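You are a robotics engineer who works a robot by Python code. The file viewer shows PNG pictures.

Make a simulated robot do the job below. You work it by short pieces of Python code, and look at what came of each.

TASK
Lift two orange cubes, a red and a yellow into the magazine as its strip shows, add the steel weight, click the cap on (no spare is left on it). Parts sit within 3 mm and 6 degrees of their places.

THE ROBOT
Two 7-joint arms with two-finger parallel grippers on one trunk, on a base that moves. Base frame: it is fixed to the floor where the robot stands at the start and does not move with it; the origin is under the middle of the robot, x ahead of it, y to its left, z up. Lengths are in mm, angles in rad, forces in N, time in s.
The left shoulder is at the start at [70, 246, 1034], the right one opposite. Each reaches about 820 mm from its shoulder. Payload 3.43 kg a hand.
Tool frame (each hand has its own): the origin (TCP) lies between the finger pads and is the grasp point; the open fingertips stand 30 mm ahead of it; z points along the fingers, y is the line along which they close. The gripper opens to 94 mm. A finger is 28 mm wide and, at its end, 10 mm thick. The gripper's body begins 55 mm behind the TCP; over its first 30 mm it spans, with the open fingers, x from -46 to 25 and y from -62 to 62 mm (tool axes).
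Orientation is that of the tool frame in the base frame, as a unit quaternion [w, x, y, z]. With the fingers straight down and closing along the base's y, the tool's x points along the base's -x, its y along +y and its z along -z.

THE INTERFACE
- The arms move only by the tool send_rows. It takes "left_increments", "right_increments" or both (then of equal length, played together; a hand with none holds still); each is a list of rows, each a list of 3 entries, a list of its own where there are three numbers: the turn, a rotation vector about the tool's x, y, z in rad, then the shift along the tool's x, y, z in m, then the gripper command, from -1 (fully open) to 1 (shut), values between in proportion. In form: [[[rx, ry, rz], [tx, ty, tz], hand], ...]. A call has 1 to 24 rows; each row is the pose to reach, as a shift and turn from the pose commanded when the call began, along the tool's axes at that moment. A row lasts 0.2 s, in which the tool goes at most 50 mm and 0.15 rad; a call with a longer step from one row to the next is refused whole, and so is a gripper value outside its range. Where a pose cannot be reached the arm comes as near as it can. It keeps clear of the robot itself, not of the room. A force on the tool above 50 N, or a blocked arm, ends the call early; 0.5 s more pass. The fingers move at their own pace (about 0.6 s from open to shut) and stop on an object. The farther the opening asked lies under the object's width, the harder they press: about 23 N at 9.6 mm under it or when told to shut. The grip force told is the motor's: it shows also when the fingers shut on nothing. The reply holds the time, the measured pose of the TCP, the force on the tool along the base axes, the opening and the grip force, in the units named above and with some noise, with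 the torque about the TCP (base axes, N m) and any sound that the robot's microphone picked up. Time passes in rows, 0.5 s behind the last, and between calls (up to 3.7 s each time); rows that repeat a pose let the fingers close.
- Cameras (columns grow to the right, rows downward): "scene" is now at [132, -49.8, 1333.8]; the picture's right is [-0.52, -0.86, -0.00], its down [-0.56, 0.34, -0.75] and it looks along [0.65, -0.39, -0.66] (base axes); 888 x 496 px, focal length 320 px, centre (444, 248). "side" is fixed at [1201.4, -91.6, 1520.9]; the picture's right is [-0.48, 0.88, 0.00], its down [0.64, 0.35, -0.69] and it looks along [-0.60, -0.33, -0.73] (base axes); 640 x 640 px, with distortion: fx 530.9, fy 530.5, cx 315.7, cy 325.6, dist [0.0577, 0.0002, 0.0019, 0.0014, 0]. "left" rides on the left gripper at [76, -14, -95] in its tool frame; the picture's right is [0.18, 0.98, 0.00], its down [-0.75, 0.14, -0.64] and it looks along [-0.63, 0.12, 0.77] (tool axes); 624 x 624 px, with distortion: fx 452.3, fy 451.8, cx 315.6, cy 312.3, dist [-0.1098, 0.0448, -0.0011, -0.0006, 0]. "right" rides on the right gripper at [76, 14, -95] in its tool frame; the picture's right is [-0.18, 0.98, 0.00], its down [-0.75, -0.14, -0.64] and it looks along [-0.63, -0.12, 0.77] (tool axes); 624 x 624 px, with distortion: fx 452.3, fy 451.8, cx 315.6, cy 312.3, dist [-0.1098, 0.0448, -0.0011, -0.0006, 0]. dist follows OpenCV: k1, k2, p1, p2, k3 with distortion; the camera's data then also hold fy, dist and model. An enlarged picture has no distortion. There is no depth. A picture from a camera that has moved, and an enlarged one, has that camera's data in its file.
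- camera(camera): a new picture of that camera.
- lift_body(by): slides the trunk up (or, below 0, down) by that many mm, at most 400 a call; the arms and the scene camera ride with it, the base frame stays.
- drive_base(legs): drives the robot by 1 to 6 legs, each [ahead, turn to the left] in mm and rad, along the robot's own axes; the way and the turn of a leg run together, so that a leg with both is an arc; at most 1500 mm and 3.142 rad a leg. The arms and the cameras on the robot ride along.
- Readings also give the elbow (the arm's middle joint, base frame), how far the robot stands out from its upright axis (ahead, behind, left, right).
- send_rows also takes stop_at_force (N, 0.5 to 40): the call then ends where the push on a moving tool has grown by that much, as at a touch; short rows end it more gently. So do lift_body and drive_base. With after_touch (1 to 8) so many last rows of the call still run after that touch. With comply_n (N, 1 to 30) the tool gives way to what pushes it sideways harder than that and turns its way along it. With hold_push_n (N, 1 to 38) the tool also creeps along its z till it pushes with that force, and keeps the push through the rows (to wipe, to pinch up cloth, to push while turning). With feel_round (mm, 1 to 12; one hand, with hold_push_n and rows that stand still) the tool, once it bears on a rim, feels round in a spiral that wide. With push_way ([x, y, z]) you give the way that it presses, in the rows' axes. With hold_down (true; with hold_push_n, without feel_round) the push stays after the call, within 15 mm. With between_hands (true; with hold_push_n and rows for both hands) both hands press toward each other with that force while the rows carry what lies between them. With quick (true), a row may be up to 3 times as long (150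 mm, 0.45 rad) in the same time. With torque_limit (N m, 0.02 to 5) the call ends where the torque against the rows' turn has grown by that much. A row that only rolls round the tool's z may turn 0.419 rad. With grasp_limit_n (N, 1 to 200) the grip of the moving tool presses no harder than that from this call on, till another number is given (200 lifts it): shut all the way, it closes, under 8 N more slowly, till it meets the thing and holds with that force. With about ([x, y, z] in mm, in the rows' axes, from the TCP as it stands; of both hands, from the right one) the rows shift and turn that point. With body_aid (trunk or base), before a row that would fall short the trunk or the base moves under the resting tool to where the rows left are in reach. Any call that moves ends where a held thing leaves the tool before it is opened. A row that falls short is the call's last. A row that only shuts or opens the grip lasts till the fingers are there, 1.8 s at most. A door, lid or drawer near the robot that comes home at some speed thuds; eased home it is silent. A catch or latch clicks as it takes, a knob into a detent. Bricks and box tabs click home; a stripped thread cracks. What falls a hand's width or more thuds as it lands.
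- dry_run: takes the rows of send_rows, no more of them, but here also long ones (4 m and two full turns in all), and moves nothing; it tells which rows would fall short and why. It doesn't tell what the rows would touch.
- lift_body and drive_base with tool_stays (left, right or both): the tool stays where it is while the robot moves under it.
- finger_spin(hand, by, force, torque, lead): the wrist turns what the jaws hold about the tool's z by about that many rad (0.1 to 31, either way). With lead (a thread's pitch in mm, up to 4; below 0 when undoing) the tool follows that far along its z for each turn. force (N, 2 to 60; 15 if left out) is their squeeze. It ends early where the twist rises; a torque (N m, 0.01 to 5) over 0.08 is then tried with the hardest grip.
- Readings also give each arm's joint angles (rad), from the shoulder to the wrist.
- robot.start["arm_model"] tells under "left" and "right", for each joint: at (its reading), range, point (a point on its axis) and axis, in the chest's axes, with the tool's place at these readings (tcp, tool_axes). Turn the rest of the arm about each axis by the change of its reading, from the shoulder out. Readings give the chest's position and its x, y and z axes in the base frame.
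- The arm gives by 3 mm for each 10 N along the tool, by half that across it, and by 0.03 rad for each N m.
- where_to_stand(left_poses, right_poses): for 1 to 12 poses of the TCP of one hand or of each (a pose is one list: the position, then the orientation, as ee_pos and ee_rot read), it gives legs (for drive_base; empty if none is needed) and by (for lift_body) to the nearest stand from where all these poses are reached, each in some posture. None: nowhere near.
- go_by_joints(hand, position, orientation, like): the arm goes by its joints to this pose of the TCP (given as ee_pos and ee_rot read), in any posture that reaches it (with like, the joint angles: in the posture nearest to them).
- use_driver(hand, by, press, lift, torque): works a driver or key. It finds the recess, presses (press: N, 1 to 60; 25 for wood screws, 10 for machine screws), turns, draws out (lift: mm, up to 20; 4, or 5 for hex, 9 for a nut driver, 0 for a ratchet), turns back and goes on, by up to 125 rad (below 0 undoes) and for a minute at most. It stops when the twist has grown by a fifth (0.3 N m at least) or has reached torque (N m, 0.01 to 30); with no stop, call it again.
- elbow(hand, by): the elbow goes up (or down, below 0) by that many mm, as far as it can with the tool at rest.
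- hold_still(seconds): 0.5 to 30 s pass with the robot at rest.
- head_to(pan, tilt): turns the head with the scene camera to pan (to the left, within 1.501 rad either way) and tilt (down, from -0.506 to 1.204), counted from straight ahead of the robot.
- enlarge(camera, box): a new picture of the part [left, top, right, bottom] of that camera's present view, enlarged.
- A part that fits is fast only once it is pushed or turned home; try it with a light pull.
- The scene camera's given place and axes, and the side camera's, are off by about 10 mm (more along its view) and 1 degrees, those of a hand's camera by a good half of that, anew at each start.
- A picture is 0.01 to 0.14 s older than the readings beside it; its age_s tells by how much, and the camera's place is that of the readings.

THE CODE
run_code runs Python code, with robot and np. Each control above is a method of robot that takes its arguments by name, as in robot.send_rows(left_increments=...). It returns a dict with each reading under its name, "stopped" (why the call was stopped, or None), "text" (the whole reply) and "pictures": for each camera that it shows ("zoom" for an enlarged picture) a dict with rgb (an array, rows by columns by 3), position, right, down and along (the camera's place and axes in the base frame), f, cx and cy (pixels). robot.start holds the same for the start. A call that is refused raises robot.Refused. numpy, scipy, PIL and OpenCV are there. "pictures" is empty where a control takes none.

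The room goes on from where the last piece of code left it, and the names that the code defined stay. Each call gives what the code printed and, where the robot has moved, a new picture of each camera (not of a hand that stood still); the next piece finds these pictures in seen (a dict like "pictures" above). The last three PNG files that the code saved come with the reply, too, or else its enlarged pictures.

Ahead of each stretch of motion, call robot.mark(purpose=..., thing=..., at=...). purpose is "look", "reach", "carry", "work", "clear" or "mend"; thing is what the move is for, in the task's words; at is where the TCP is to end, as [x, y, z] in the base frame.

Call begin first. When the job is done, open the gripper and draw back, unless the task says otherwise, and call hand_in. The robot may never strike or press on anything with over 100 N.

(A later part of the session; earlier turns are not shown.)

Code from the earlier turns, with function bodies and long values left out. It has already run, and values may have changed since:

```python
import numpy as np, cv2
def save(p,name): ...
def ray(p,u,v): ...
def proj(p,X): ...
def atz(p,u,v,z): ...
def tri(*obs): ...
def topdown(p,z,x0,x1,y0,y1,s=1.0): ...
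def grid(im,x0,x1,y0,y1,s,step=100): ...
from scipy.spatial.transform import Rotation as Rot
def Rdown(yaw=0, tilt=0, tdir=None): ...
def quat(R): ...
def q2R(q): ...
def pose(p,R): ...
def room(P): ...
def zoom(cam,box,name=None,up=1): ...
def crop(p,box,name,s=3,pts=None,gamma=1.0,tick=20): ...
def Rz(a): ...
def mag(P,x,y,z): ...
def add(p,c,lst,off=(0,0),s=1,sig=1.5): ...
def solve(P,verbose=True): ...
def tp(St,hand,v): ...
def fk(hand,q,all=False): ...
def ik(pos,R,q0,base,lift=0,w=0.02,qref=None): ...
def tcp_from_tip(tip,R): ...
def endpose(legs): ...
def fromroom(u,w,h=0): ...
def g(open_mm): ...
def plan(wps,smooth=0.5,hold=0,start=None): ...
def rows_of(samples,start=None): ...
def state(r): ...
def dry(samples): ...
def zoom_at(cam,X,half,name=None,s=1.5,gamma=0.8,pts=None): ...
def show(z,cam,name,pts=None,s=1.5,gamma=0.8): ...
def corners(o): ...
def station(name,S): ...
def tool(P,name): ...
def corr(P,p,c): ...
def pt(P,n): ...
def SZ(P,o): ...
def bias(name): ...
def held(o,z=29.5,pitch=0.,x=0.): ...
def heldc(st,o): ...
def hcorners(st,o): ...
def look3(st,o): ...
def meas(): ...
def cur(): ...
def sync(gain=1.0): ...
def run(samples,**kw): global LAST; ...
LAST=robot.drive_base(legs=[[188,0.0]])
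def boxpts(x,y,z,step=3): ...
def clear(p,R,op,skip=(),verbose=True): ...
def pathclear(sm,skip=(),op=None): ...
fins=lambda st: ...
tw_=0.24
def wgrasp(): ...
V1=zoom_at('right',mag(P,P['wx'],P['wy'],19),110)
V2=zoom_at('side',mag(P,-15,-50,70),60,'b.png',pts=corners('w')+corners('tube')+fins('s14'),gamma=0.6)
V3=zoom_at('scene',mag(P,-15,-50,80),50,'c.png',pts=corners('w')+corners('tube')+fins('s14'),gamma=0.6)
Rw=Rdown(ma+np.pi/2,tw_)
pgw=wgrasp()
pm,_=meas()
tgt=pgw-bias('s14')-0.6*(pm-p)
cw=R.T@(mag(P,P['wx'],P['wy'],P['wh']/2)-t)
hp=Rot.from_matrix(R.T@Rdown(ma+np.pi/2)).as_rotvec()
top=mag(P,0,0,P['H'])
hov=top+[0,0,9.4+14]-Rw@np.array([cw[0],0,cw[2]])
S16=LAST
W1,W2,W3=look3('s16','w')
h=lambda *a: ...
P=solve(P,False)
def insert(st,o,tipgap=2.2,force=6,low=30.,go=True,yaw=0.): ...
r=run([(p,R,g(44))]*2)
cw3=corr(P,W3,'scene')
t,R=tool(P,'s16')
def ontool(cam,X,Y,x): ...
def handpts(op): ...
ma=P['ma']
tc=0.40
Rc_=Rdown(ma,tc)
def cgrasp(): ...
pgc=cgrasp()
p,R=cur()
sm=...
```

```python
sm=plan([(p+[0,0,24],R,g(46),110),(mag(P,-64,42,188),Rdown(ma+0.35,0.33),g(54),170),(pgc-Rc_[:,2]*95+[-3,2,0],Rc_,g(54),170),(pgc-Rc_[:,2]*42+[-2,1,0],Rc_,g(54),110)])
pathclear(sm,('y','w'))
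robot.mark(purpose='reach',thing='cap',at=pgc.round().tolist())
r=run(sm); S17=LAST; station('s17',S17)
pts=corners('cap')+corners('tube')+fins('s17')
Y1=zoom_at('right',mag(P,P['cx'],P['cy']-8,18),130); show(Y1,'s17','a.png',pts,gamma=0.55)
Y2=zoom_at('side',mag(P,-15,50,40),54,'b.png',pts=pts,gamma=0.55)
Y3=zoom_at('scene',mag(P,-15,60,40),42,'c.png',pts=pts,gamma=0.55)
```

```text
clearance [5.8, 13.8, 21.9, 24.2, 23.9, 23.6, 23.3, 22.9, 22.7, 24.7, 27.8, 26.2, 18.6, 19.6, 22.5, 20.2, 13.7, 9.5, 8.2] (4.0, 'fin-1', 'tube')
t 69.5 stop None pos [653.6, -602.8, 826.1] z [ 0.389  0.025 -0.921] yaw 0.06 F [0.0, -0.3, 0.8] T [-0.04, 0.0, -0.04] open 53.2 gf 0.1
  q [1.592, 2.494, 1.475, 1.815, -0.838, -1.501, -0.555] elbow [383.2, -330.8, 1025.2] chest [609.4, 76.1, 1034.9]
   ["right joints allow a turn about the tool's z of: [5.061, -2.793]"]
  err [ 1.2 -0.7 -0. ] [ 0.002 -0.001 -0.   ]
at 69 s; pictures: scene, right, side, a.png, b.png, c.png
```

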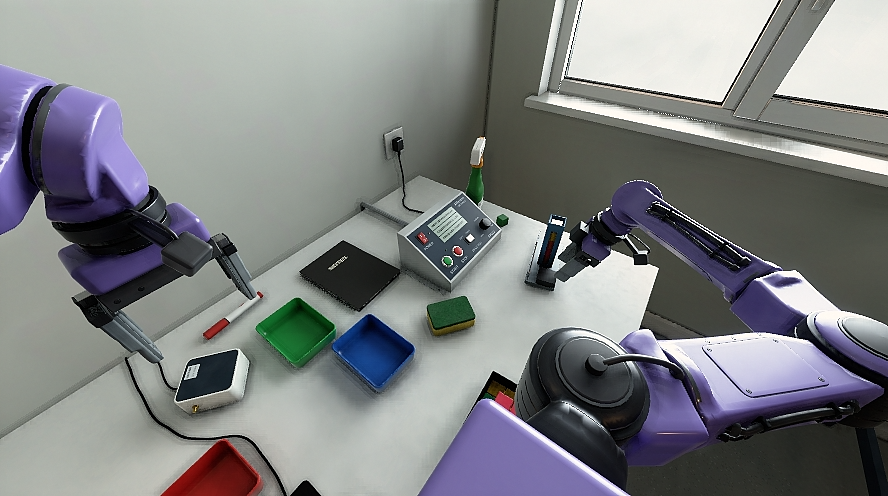

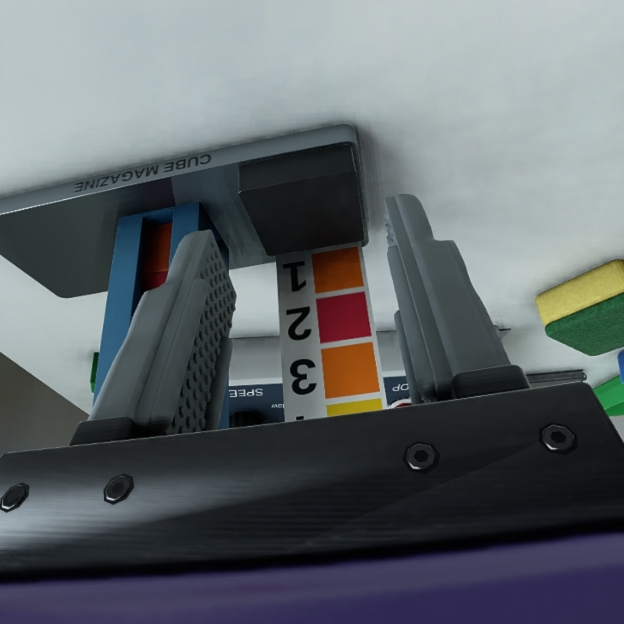

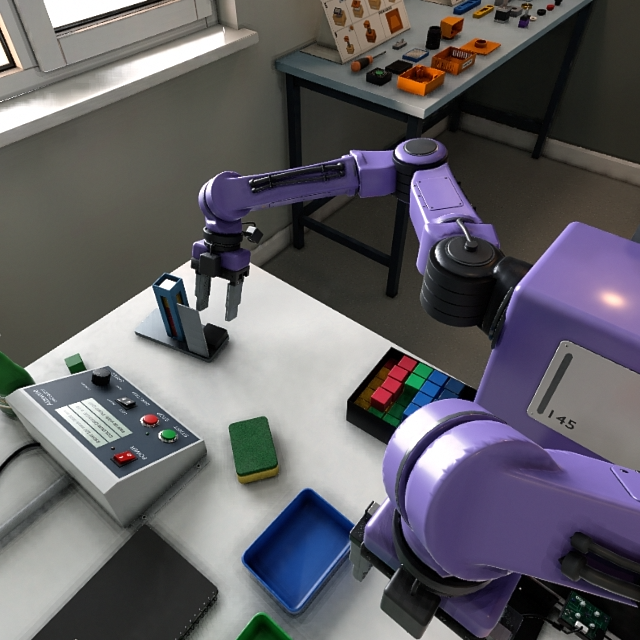

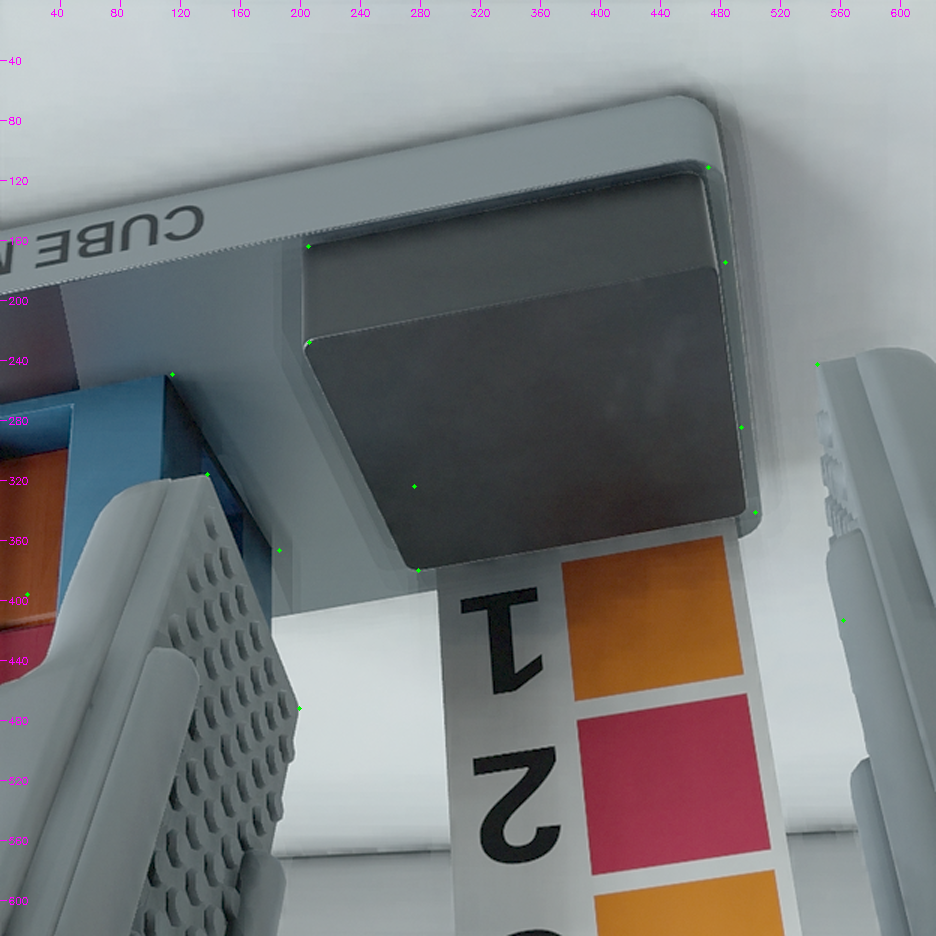

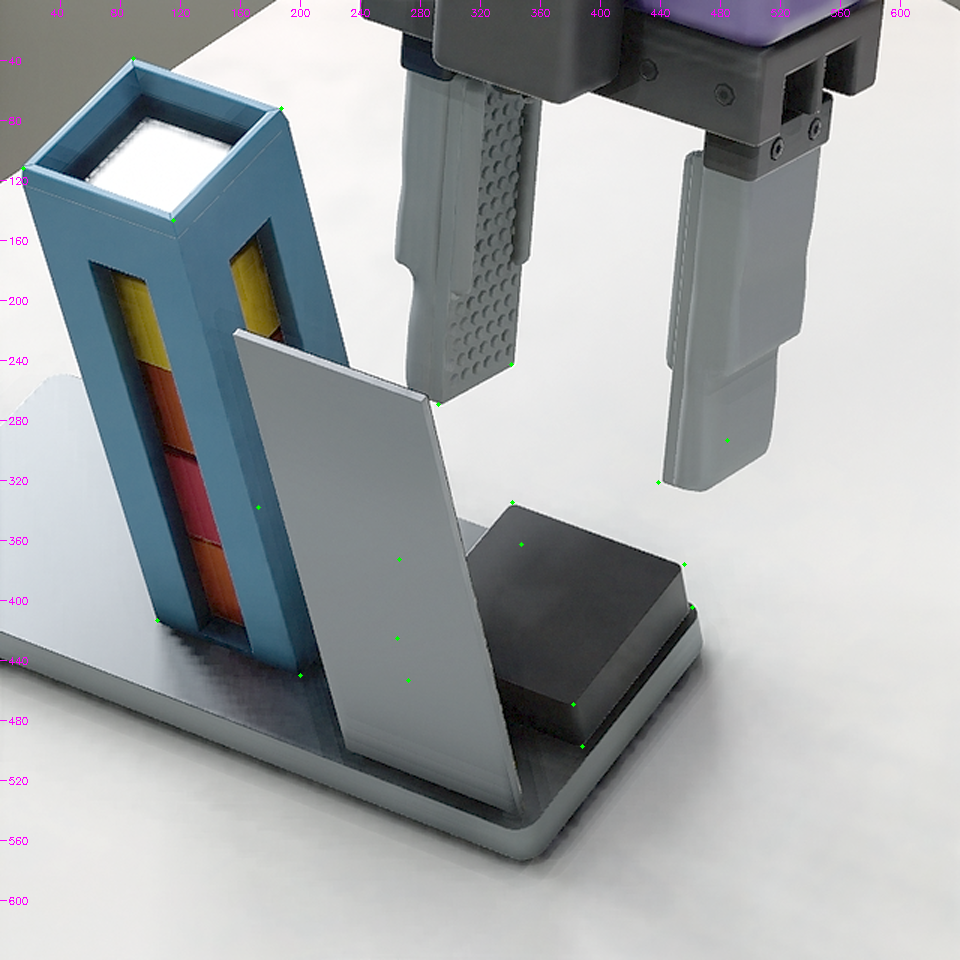

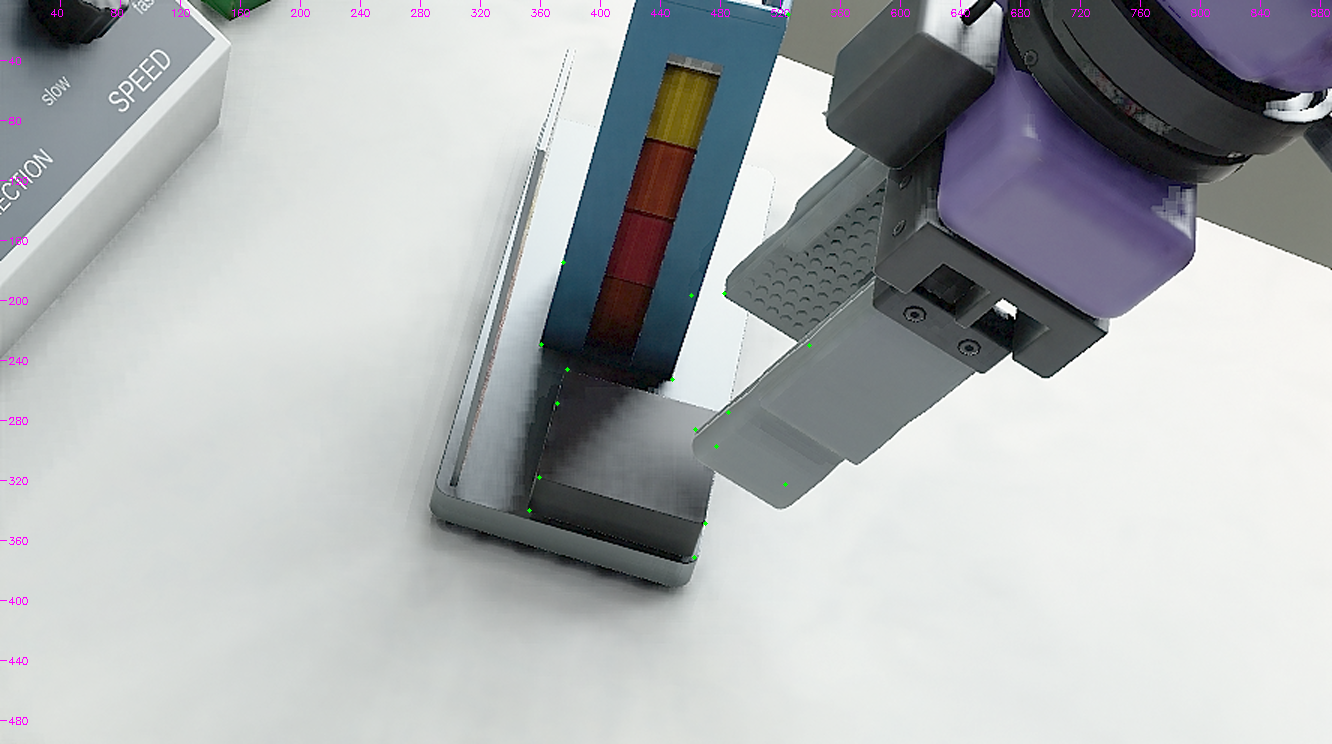

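```python
add(Y1,'s17',[(('cap',-1,-1,1),(301,342)),(('cap',-1,1,1),(718,264)),(('cap',1,1,1),(747,515)),(('cap',1,-1,1),(410,572)),(('cap',-1,-1,0),(301,247)),(('cap',-1,1,0),(701,169)),
  (('tube',-1,1,0),(166,375)),(('fin','s17',1,-1),(207,474)),(('fin','s17',1,1),(818,364)),(('fin','s17',-1,-1),(299,708))],(0,0),1.5,2)
add(Y2,'side',[(('fin','s17',-1,-1),(441,404)),(('fin','s17',1,-1),(515,364)),(('fin','s17',-1,1),(662,483))],(0,0),1.5,1.5)
add(Y3,'scene',[(('fin','s17',-1,-1),(724,291)),(('cap',1,1,1),(538,478)),(('cap',-1,1,1),(703,523)),(('cap',1,1,0),(528,511)),(('cap',-1,1,0),(693,559)),(('tube',1,1,0),(540,345)),(('tube',-1,1,0),(671,380))],(0,0),1.5,1.5)
P=solve(P,False); print(bias('s17'),P['cx'],P['cy'],P['ca'],P['cw'],P['ch'],P['ma'],P['H'],mag(P,0,0,P['H']))
ma=P['ma']; Rc_=Rdown(P['ca'],tc); pgc=cgrasp()
pm,_=meas(); p,_=cur(); tgt=pgc-bias('s17')-0.5*(pm-p)+[0,0.4,0]
r=run(plan([(tgt-Rc_[:,2]*22,Rc_,g(54),25),(tgt,Rc_,g(54),25)],smooth=0.2),stop_at_force=5)
assert r['stopped'] is None
p,R=cur(); r=run([(p,R,1.0)]*2); S18=LAST
assert 40<r['right_opening']<47 and r['stopped'] is None
t,R=meas(); t=t+bias('s17'); cc=R.T@(mag(P,P['cx'],P['cy'],P['ch']/2)-t); print(cc)
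hp=Rot.from_matrix(R.T@Rdown(P['ca'])).as_rotvec(); print(hp)
held('cap',cc[2],hp[1],cc[0])
Rcm=Rdown(ma,tc); top=mag(P,0,0,P['H']); hov=top+[0,0,6.9+12]-Rcm@np.array([cc[0],0,cc[2]])
p,R=cur()
sm=plan([(p+[-5,1,25],R,1,90),(p+[-12,8,105],Rcm,1,170),(hov+[-16,58,18],Rcm,1,170),(hov+[0,8,14],Rcm,1,140),(hov,Rcm,1,60)])
pathclear(sm,('y','w','cap'),op=44)
dist=lambda c,o,hs:round(float(np.linalg.norm(np.maximum(np.abs((c-mag(P,*o))@Rz(P['ma']))-hs,0))))
print([(dist(a+b@cc,(0,0,67),[41.3,41.3,74]),dist(a+b@cc,(31.2,62,62),[23.5,44.3,69])) for a,b,_ in sm]); dry(sm)
```

```text
[-0.168  0.772  0.161] -11.940592424991186 63.13285411123712 0.05755098052291019 22.22008135793666 13.739809920259027 0.06005737632598574 133.48890397010842 [ 705.193 -663.381  885.541]
t 71.8 stop None pos [670.6, -601.8, 786.8] z [ 0.389  0.025 -0.921] yaw 0.06 F [-1.4, -0.3, -1.0] T [0.02, -0.01, 0.0] open 53.2 gf 0.1
  q [1.634, 2.447, 1.361, 1.798, -0.927, -1.393, -0.581] elbow [393.2, -342.7, 1013.8] chest [609.3, 76.1, 1034.9]
   ["right joints allow a turn about the tool's z of: [5.061, -2.618]"]
  err [ 0.   0.5 -0.4] [ 0.002 -0.001  0.002]
t 72.6 stop None pos [671.0, -602.1, 786.5] z [ 0.389  0.025 -0.921] yaw 0.06 F [0.3, -0.4, 2.0] T [0.01, -0.01, 0.02] open 44.4 gf 22.7
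  q [1.648, 2.447, 1.361, 1.798, -0.932, -1.407, -0.572] elbow [392.0, -346.1, 1013.6] chest [610.2, 76.1, 1034.3]
   ["right joints allow a turn about the tool's z of: [5.061, -2.618]"]
  err [ 0.4  0.1 -0.6] [ 0.002 -0.     0.002]
[-6.337 -0.923 32.809]
[0.003 0.401 0.002]
clearance [5.2, 7.9, 9.8, 13.0, 14.3, 13.4, 20.5, 28.4, 25.9, 20.0, 15.2, 13.4] (3.5, 'fin+1', 'plate')
[(21, 21), (22, 22), (23, 25), (26, 28), (27, 29), (24, 27), (20, 32), (25, 39), (24, 36), (18, 32), (13, 30), (11, 29)]
12 every row is in reach
at 73 s; pictures: scene, right, side
```

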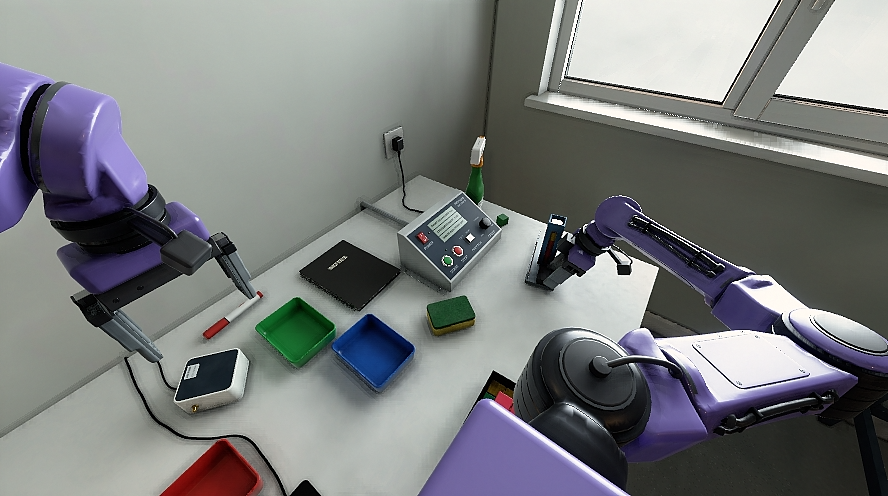

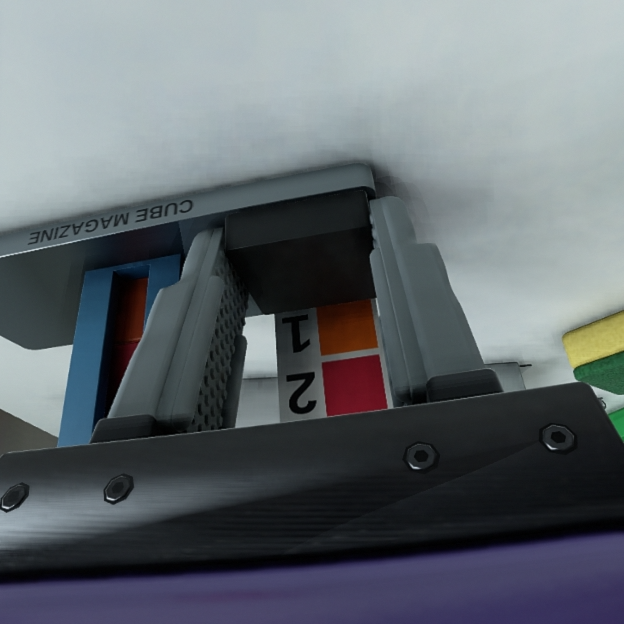

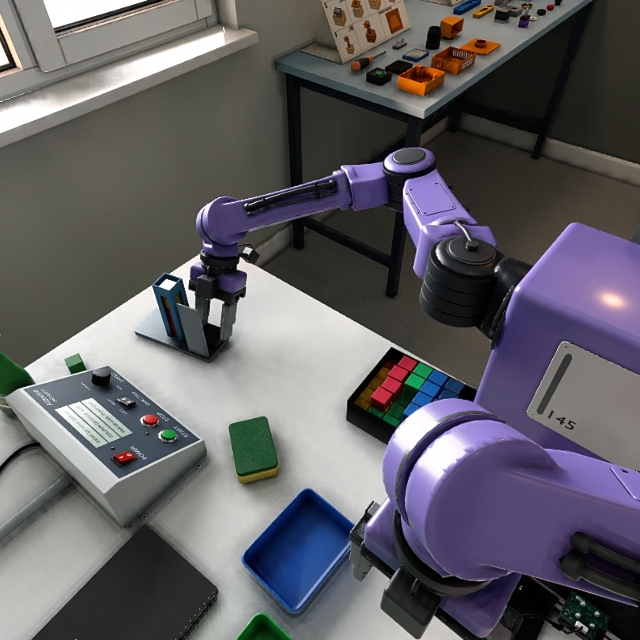

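```python
sm=plan([(p+[-1,0,22],R,1,80),(p+[-12,8,105],Rcm,1,170),(hov+[-16,58,18],Rcm,1,170),(hov+[0,8,14],Rcm,1,140),(hov,Rcm,1,60)])
pathclear(sm,('y','w','cap'),op=44)
robot.mark(purpose='carry',thing='cap',at=(hov-[0,0,22]).round().tolist())
r=run(sm); S19=LAST; station('s19',S19)
pts=corners('tube')+hcorners('s19','cap')
AA=zoom_at('right',heldc('s19','cap')[0]+[0,0,-10],120); show(AA,'s19','a.png',pts,gamma=0.55)
AB=zoom_at('side',top,54,'b.png',pts=pts,gamma=0.55); AC=zoom_at('scene',top,42,'c.png',pts=pts,gamma=0.55)
```

```text
clearance [4.9, 7.4, 8.8, 11.7, 13.9, 13.5, 20.2, 28.3, 26.0, 20.1, 15.2, 13.4] (3.3, 'fin-1', 'plate')
t 75.5 stop None pos [684.8, -664.1, 932.1] z [ 0.389  0.025 -0.921] yaw 0.06 F [-0.3, -0.9, -0.4] T [0.0, 0.0, 0.03] open 44.4 gf 23.1
  q [1.368, 2.255, 1.822, 1.504, -0.585, -1.738, -0.447] elbow [432.7, -386.5, 1070.6] chest [609.9, 76.1, 1031.8]
   ["right joints allow a turn about the tool's z of: [4.538, -3.316]"]
  err [-1.8  0.4 -0.1] [ 0.002 -0.001 -0.   ]
at 75 s; pictures: scene, right, side, a.png, b.png, c.png
```

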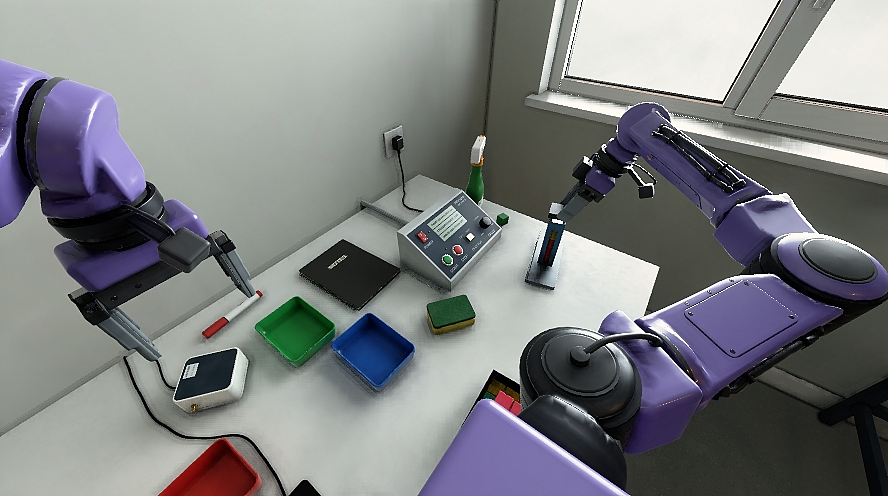

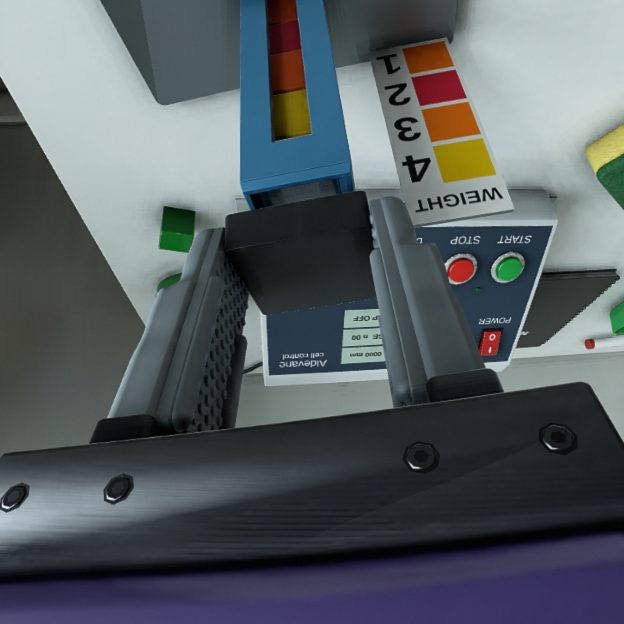

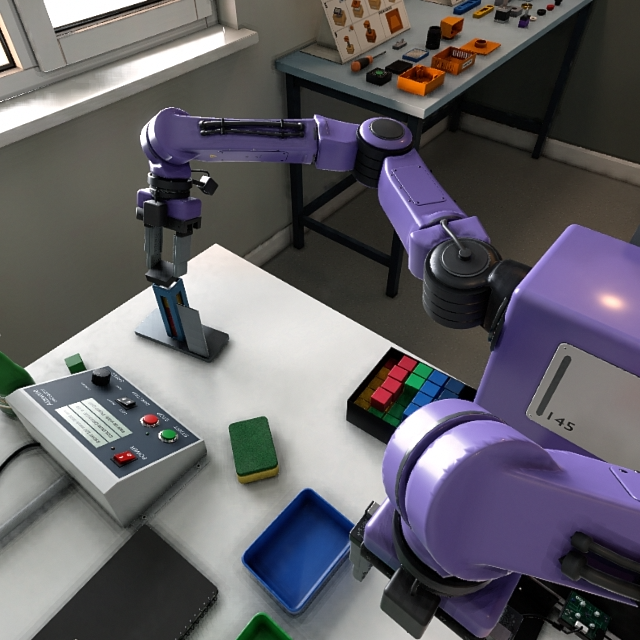

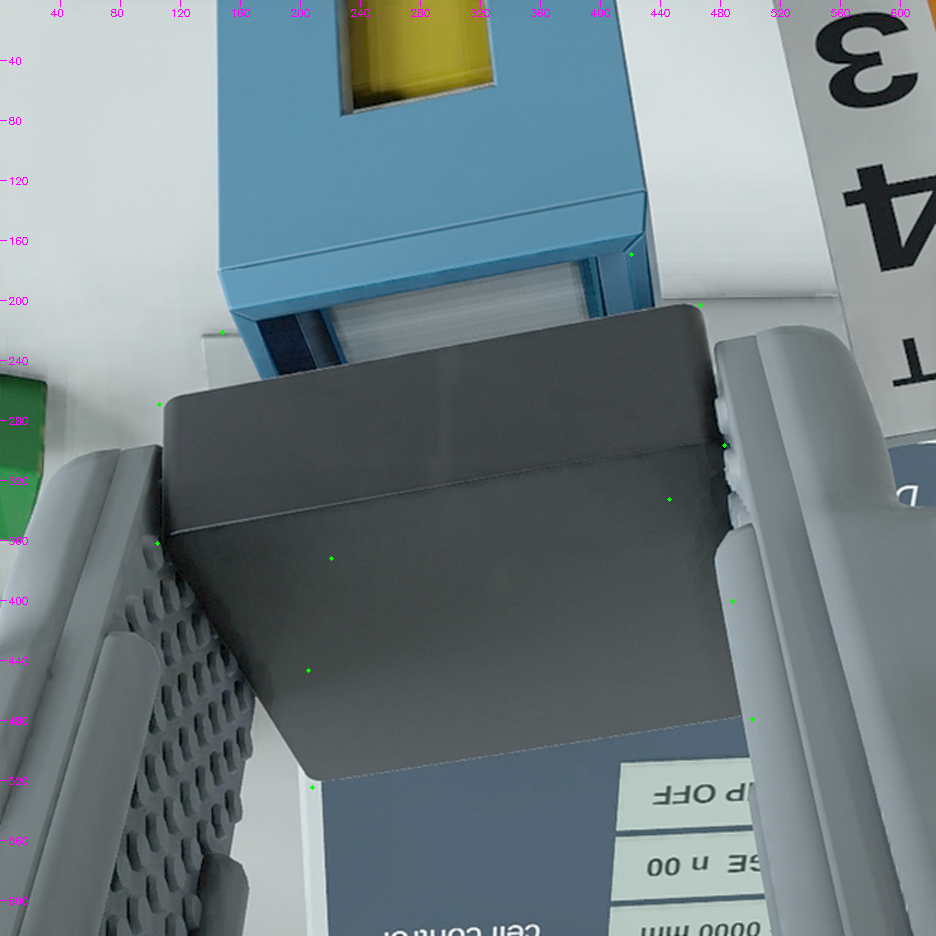

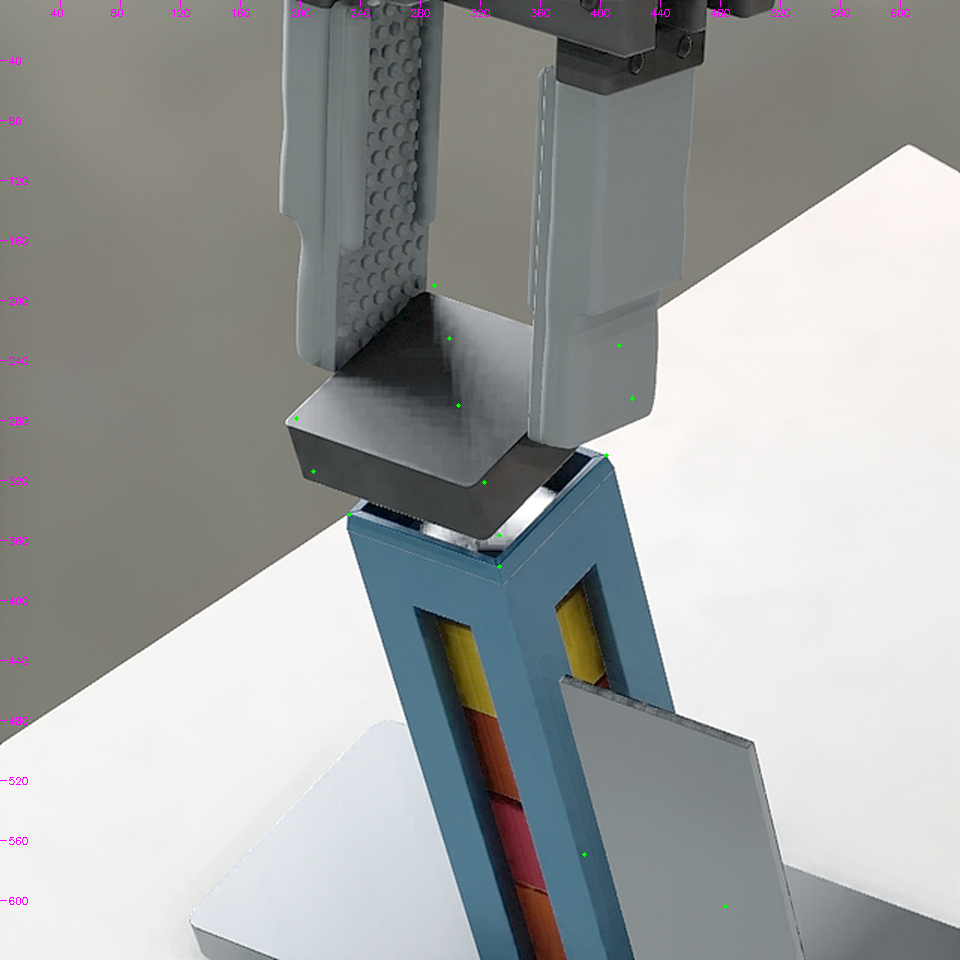

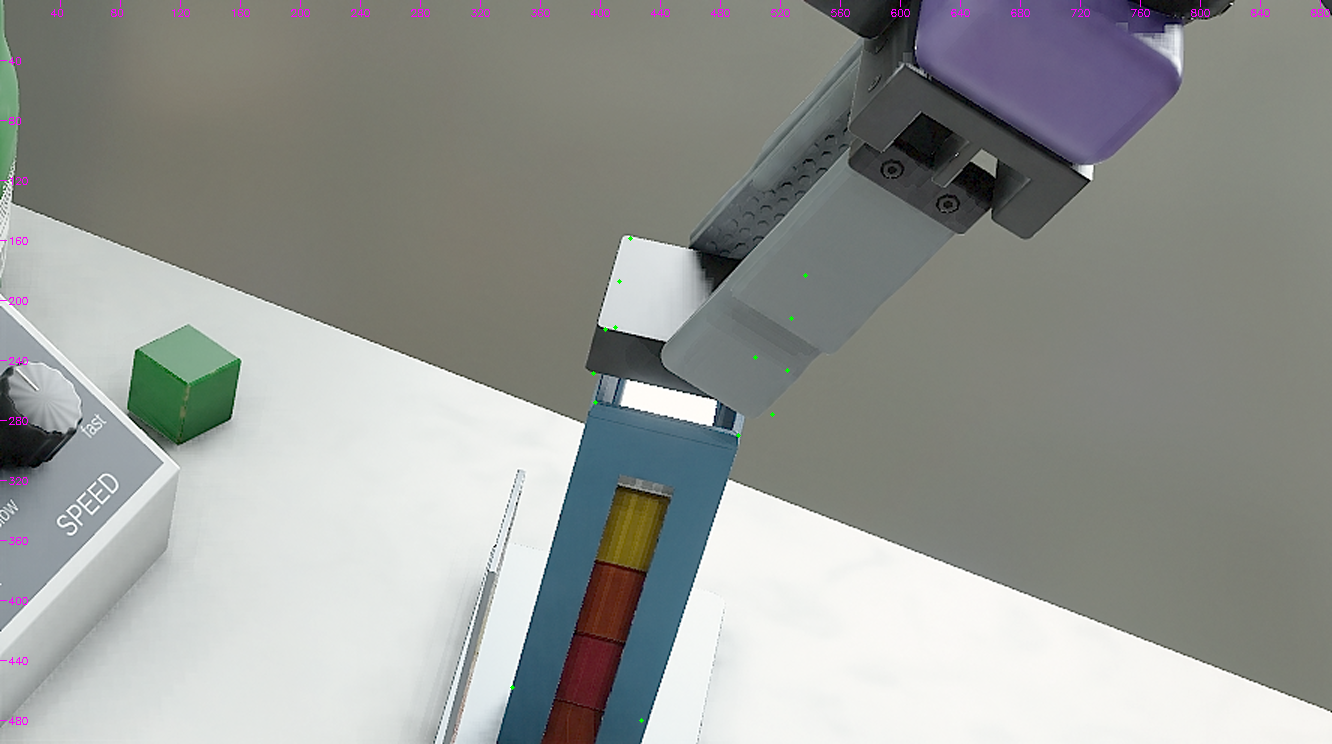

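```python
h=lambda *a:('held','s19','cap')+a
add(AA,'s19',[(('tube',-1,-1,1),(231,313)),(('tube',-1,1,1),(643,234)),(h(-1,-1,0),(162,399)),(h(-1,1,0),(701,300)),(h(-1,-1,1),(160,537)),(h(-1,1,1),(725,440)),(h(1,-1,1),(310,783)),
   (('fin','s19',1,1),(715,343)),(('fin','s19',1,-1),(161,444))],(0,0),1.5,2)
add(AB,'side',[(h(1,-1,1),(284,423)),(h(1,1,1),(472,489)),(h(1,-1,0),(301,478)),(h(1,1,0),(488,543)),(h(-1,-1,1),(426,290)),(('fin','s19',-1,1),(528,438))],(0,0),1.5,1.5)
add(AC,'scene',[(h(1,-1,1),(623,234)),(h(1,1,1),(597,325)),(h(1,1,0),(586,371)),(('tube',1,1,1),(594,403)),(('tube',-1,1,1),(738,435))],(0,0),1.5,1.5)
P=solve(P,False); print(bias('s19'),[round(P['cap'+k],3) for k in('hx','hy','hz','hpa','hra','hya')],heldc('s19','cap')[0]-mag(P,0,0,P['H']))
pts=corners('tube')+hcorners('s19','cap')
show(AA,'s19','a.png',pts,gamma=0.55); show(AB,'side','b.png',pts,gamma=0.55); show(AC,'scene','c.png',pts,gamma=0.55)
sm=insert('s19','cap',go=False,tipgap=0,low=30)
```

```text
[ 1.568 -1.059  0.339] [np.float64(-6.391), np.float64(0.022), np.float64(33.757), np.float64(0.4), np.float64(0.002), np.float64(0.004)] [ 0.29  -0.654 18.429]
shift [-0.3  0.6] -17.0 [-0.001  0.001  0.005] cmd shift [ -0.9   0.7 -17. ]
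at 75 s; pictures: a.png, b.png, c.png
```

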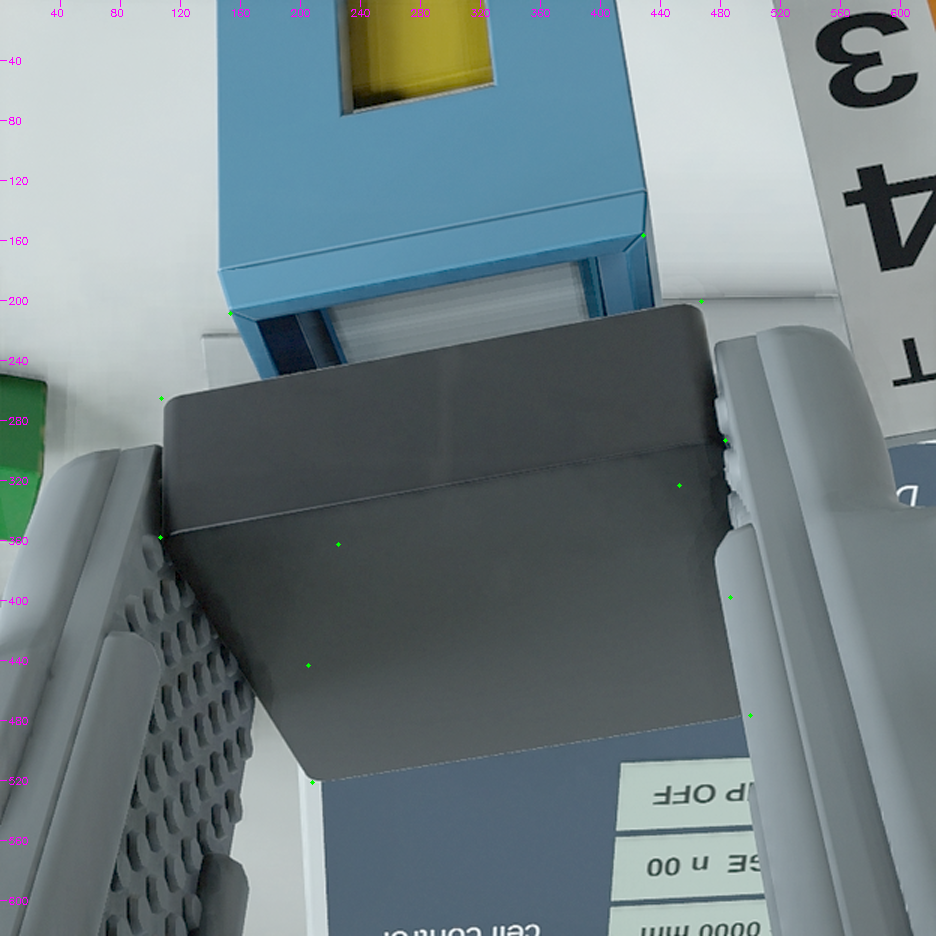

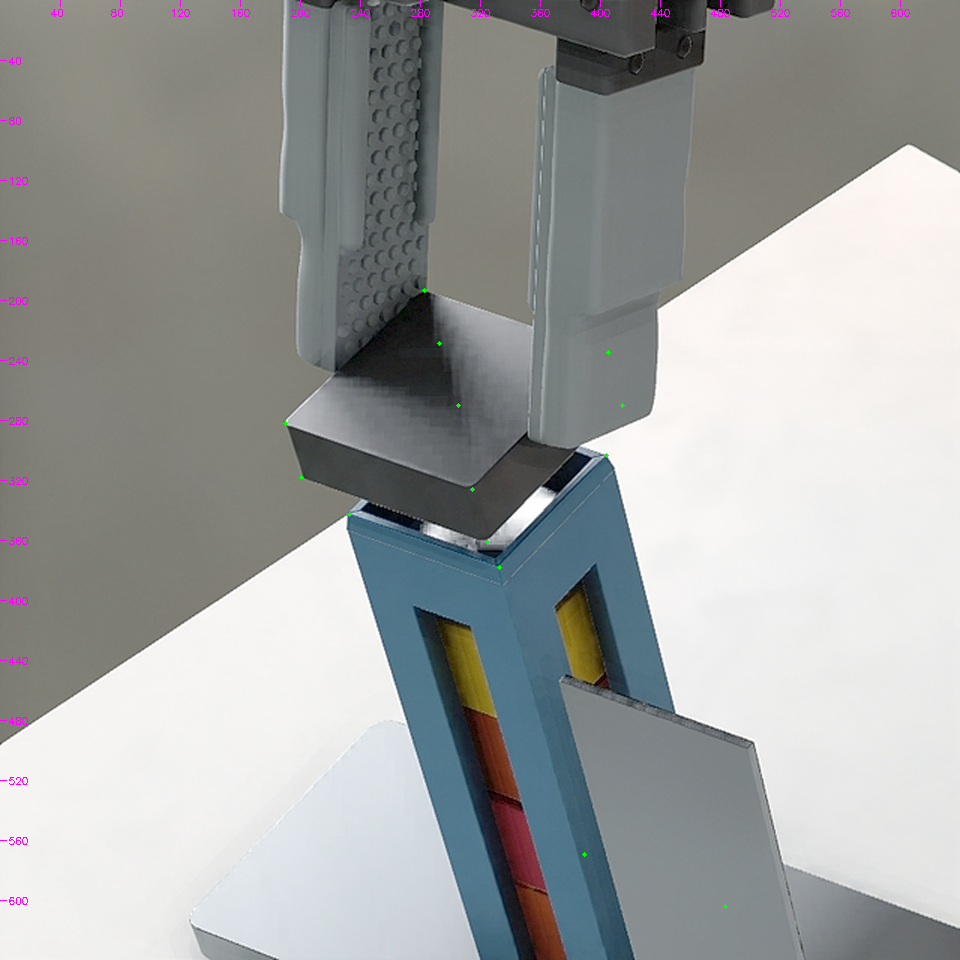

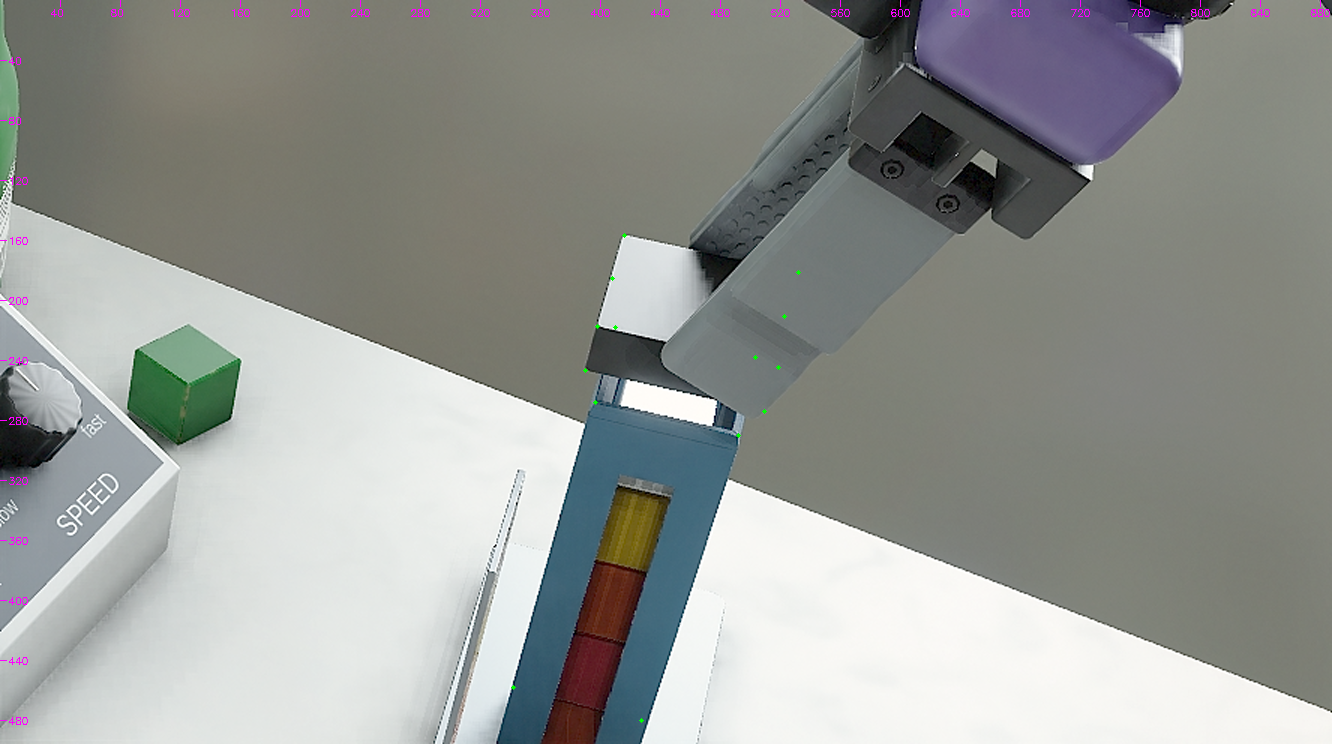

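```python
p,R=cur(); Rn=Rot.from_rotvec([0,0,0.004]).as_matrix()@R
b=p+[-0.5,0.6,0]; z0=meas()[0][2]
r=run(plan([(b+[0,0,-7],Rn,1,22),(b+[0,0,-12],Rn,1,20),(b+[0,0,-26],Rn,1,12)],smooth=0.2),stop_at_force=8)
print('went down',z0-meas()[0][2]); print(r['text'])
S20=LAST; station('s20',S20)
pts=corners('tube')+hcorners('s20','cap')
AA=zoom_at('right',heldc('s20','cap')[0]+[0,0,-10],120); show(AA,'s20','a.png',pts,gamma=0.55)
AB=zoom_at('side',top,54,'b.png',pts=pts,gamma=0.55); AC=zoom_at('scene',top,42,'c.png',pts=pts,gamma=0.55)
```

```text
t 77.9 stop stopped in row 9 (right hand): the force on the tool changed by as much as was asked; the commanded pose now lies on the row's line, as far along as the tool got pos [686.3, -664.8, 914.3] z [ 0.393  0.019 -0.919] yaw 0.056 F [0.3, -0.3, 1.3] T [-0.01, 0.02, -0.02] open 44.4 gf 23.0
  q [1.398, 2.267, 1.763, 1.529, -0.62, -1.679, -0.482] elbow [429.8, -386.3, 1062.6] chest [609.8, 76.4, 1031.8]
   ["right joints allow a turn about the tool's z of: [4.538, -3.316]", "stopped in row 9 (right hand): the force on the tool changed by as much as was asked; the commanded pose now lies on the row's line, as far along as the tool got"]
  err [ 0.6 -1.   8.1] [-0.004 -0.005 -0.007]
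went down 17.800000000000068
time: 77.9
left_ee_pos: [1034.1, -88.4, 1051.9]
left_ee_rot: [0.0, 0.094, 0.996, 0.0]
left_force: [0.1, 0.5, 0.1]
left_ft_torque: [0.01, -0.03, -0.03]
left_opening: 94.1
left_gripper_force: 0.0
left_joint angles: [2.264, 0.002, 1.335, 1.248, 1.655, 1.96, -2.608]
left_elbow: [940.5, 237.8, 1209.9]
right_ee_pos: [686.3, -664.8, 914.3]
right_ee_rot: [0.201, -0.028, 0.979, 0.004]
right_force: [0.3, -0.3, 1.3]
right_ft_torque: [-0.01, 0.02, -0.02]
right_opening: 44.4
right_gripper_force: 23.0
right_joint angles: [1.398, 2.267, 1.763, 1.529, -0.62, -1.679, -0.482]
right_elbow: [429.8, -386.3, 1062.6]
right joints allow a turn about the tool's z of: [4.538, -3.316]
trunk travel left (down, up): [-612.0, 228.0]
robot x, y, heading: [610.9, 73.1, -0.185]
stands out: [504.0, 272.0, 309.0, 786.0]
chest position: [609.8, 76.4, 1031.8]
chest axes: [[0.9821, -0.1882, 0.0], [0.1882, 0.9821, 0.0001], [0.0, -0.0001, 1.0]]
head pan, tilt: [-0.949, 0.75]
stopped in row 9 (right hand): the force on the tool changed by as much as was asked; the commanded pose now lies on the row's line, as far along as the tool got
at 78 s; pictures: scene, right, side, a.png, b.png, c.png
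```

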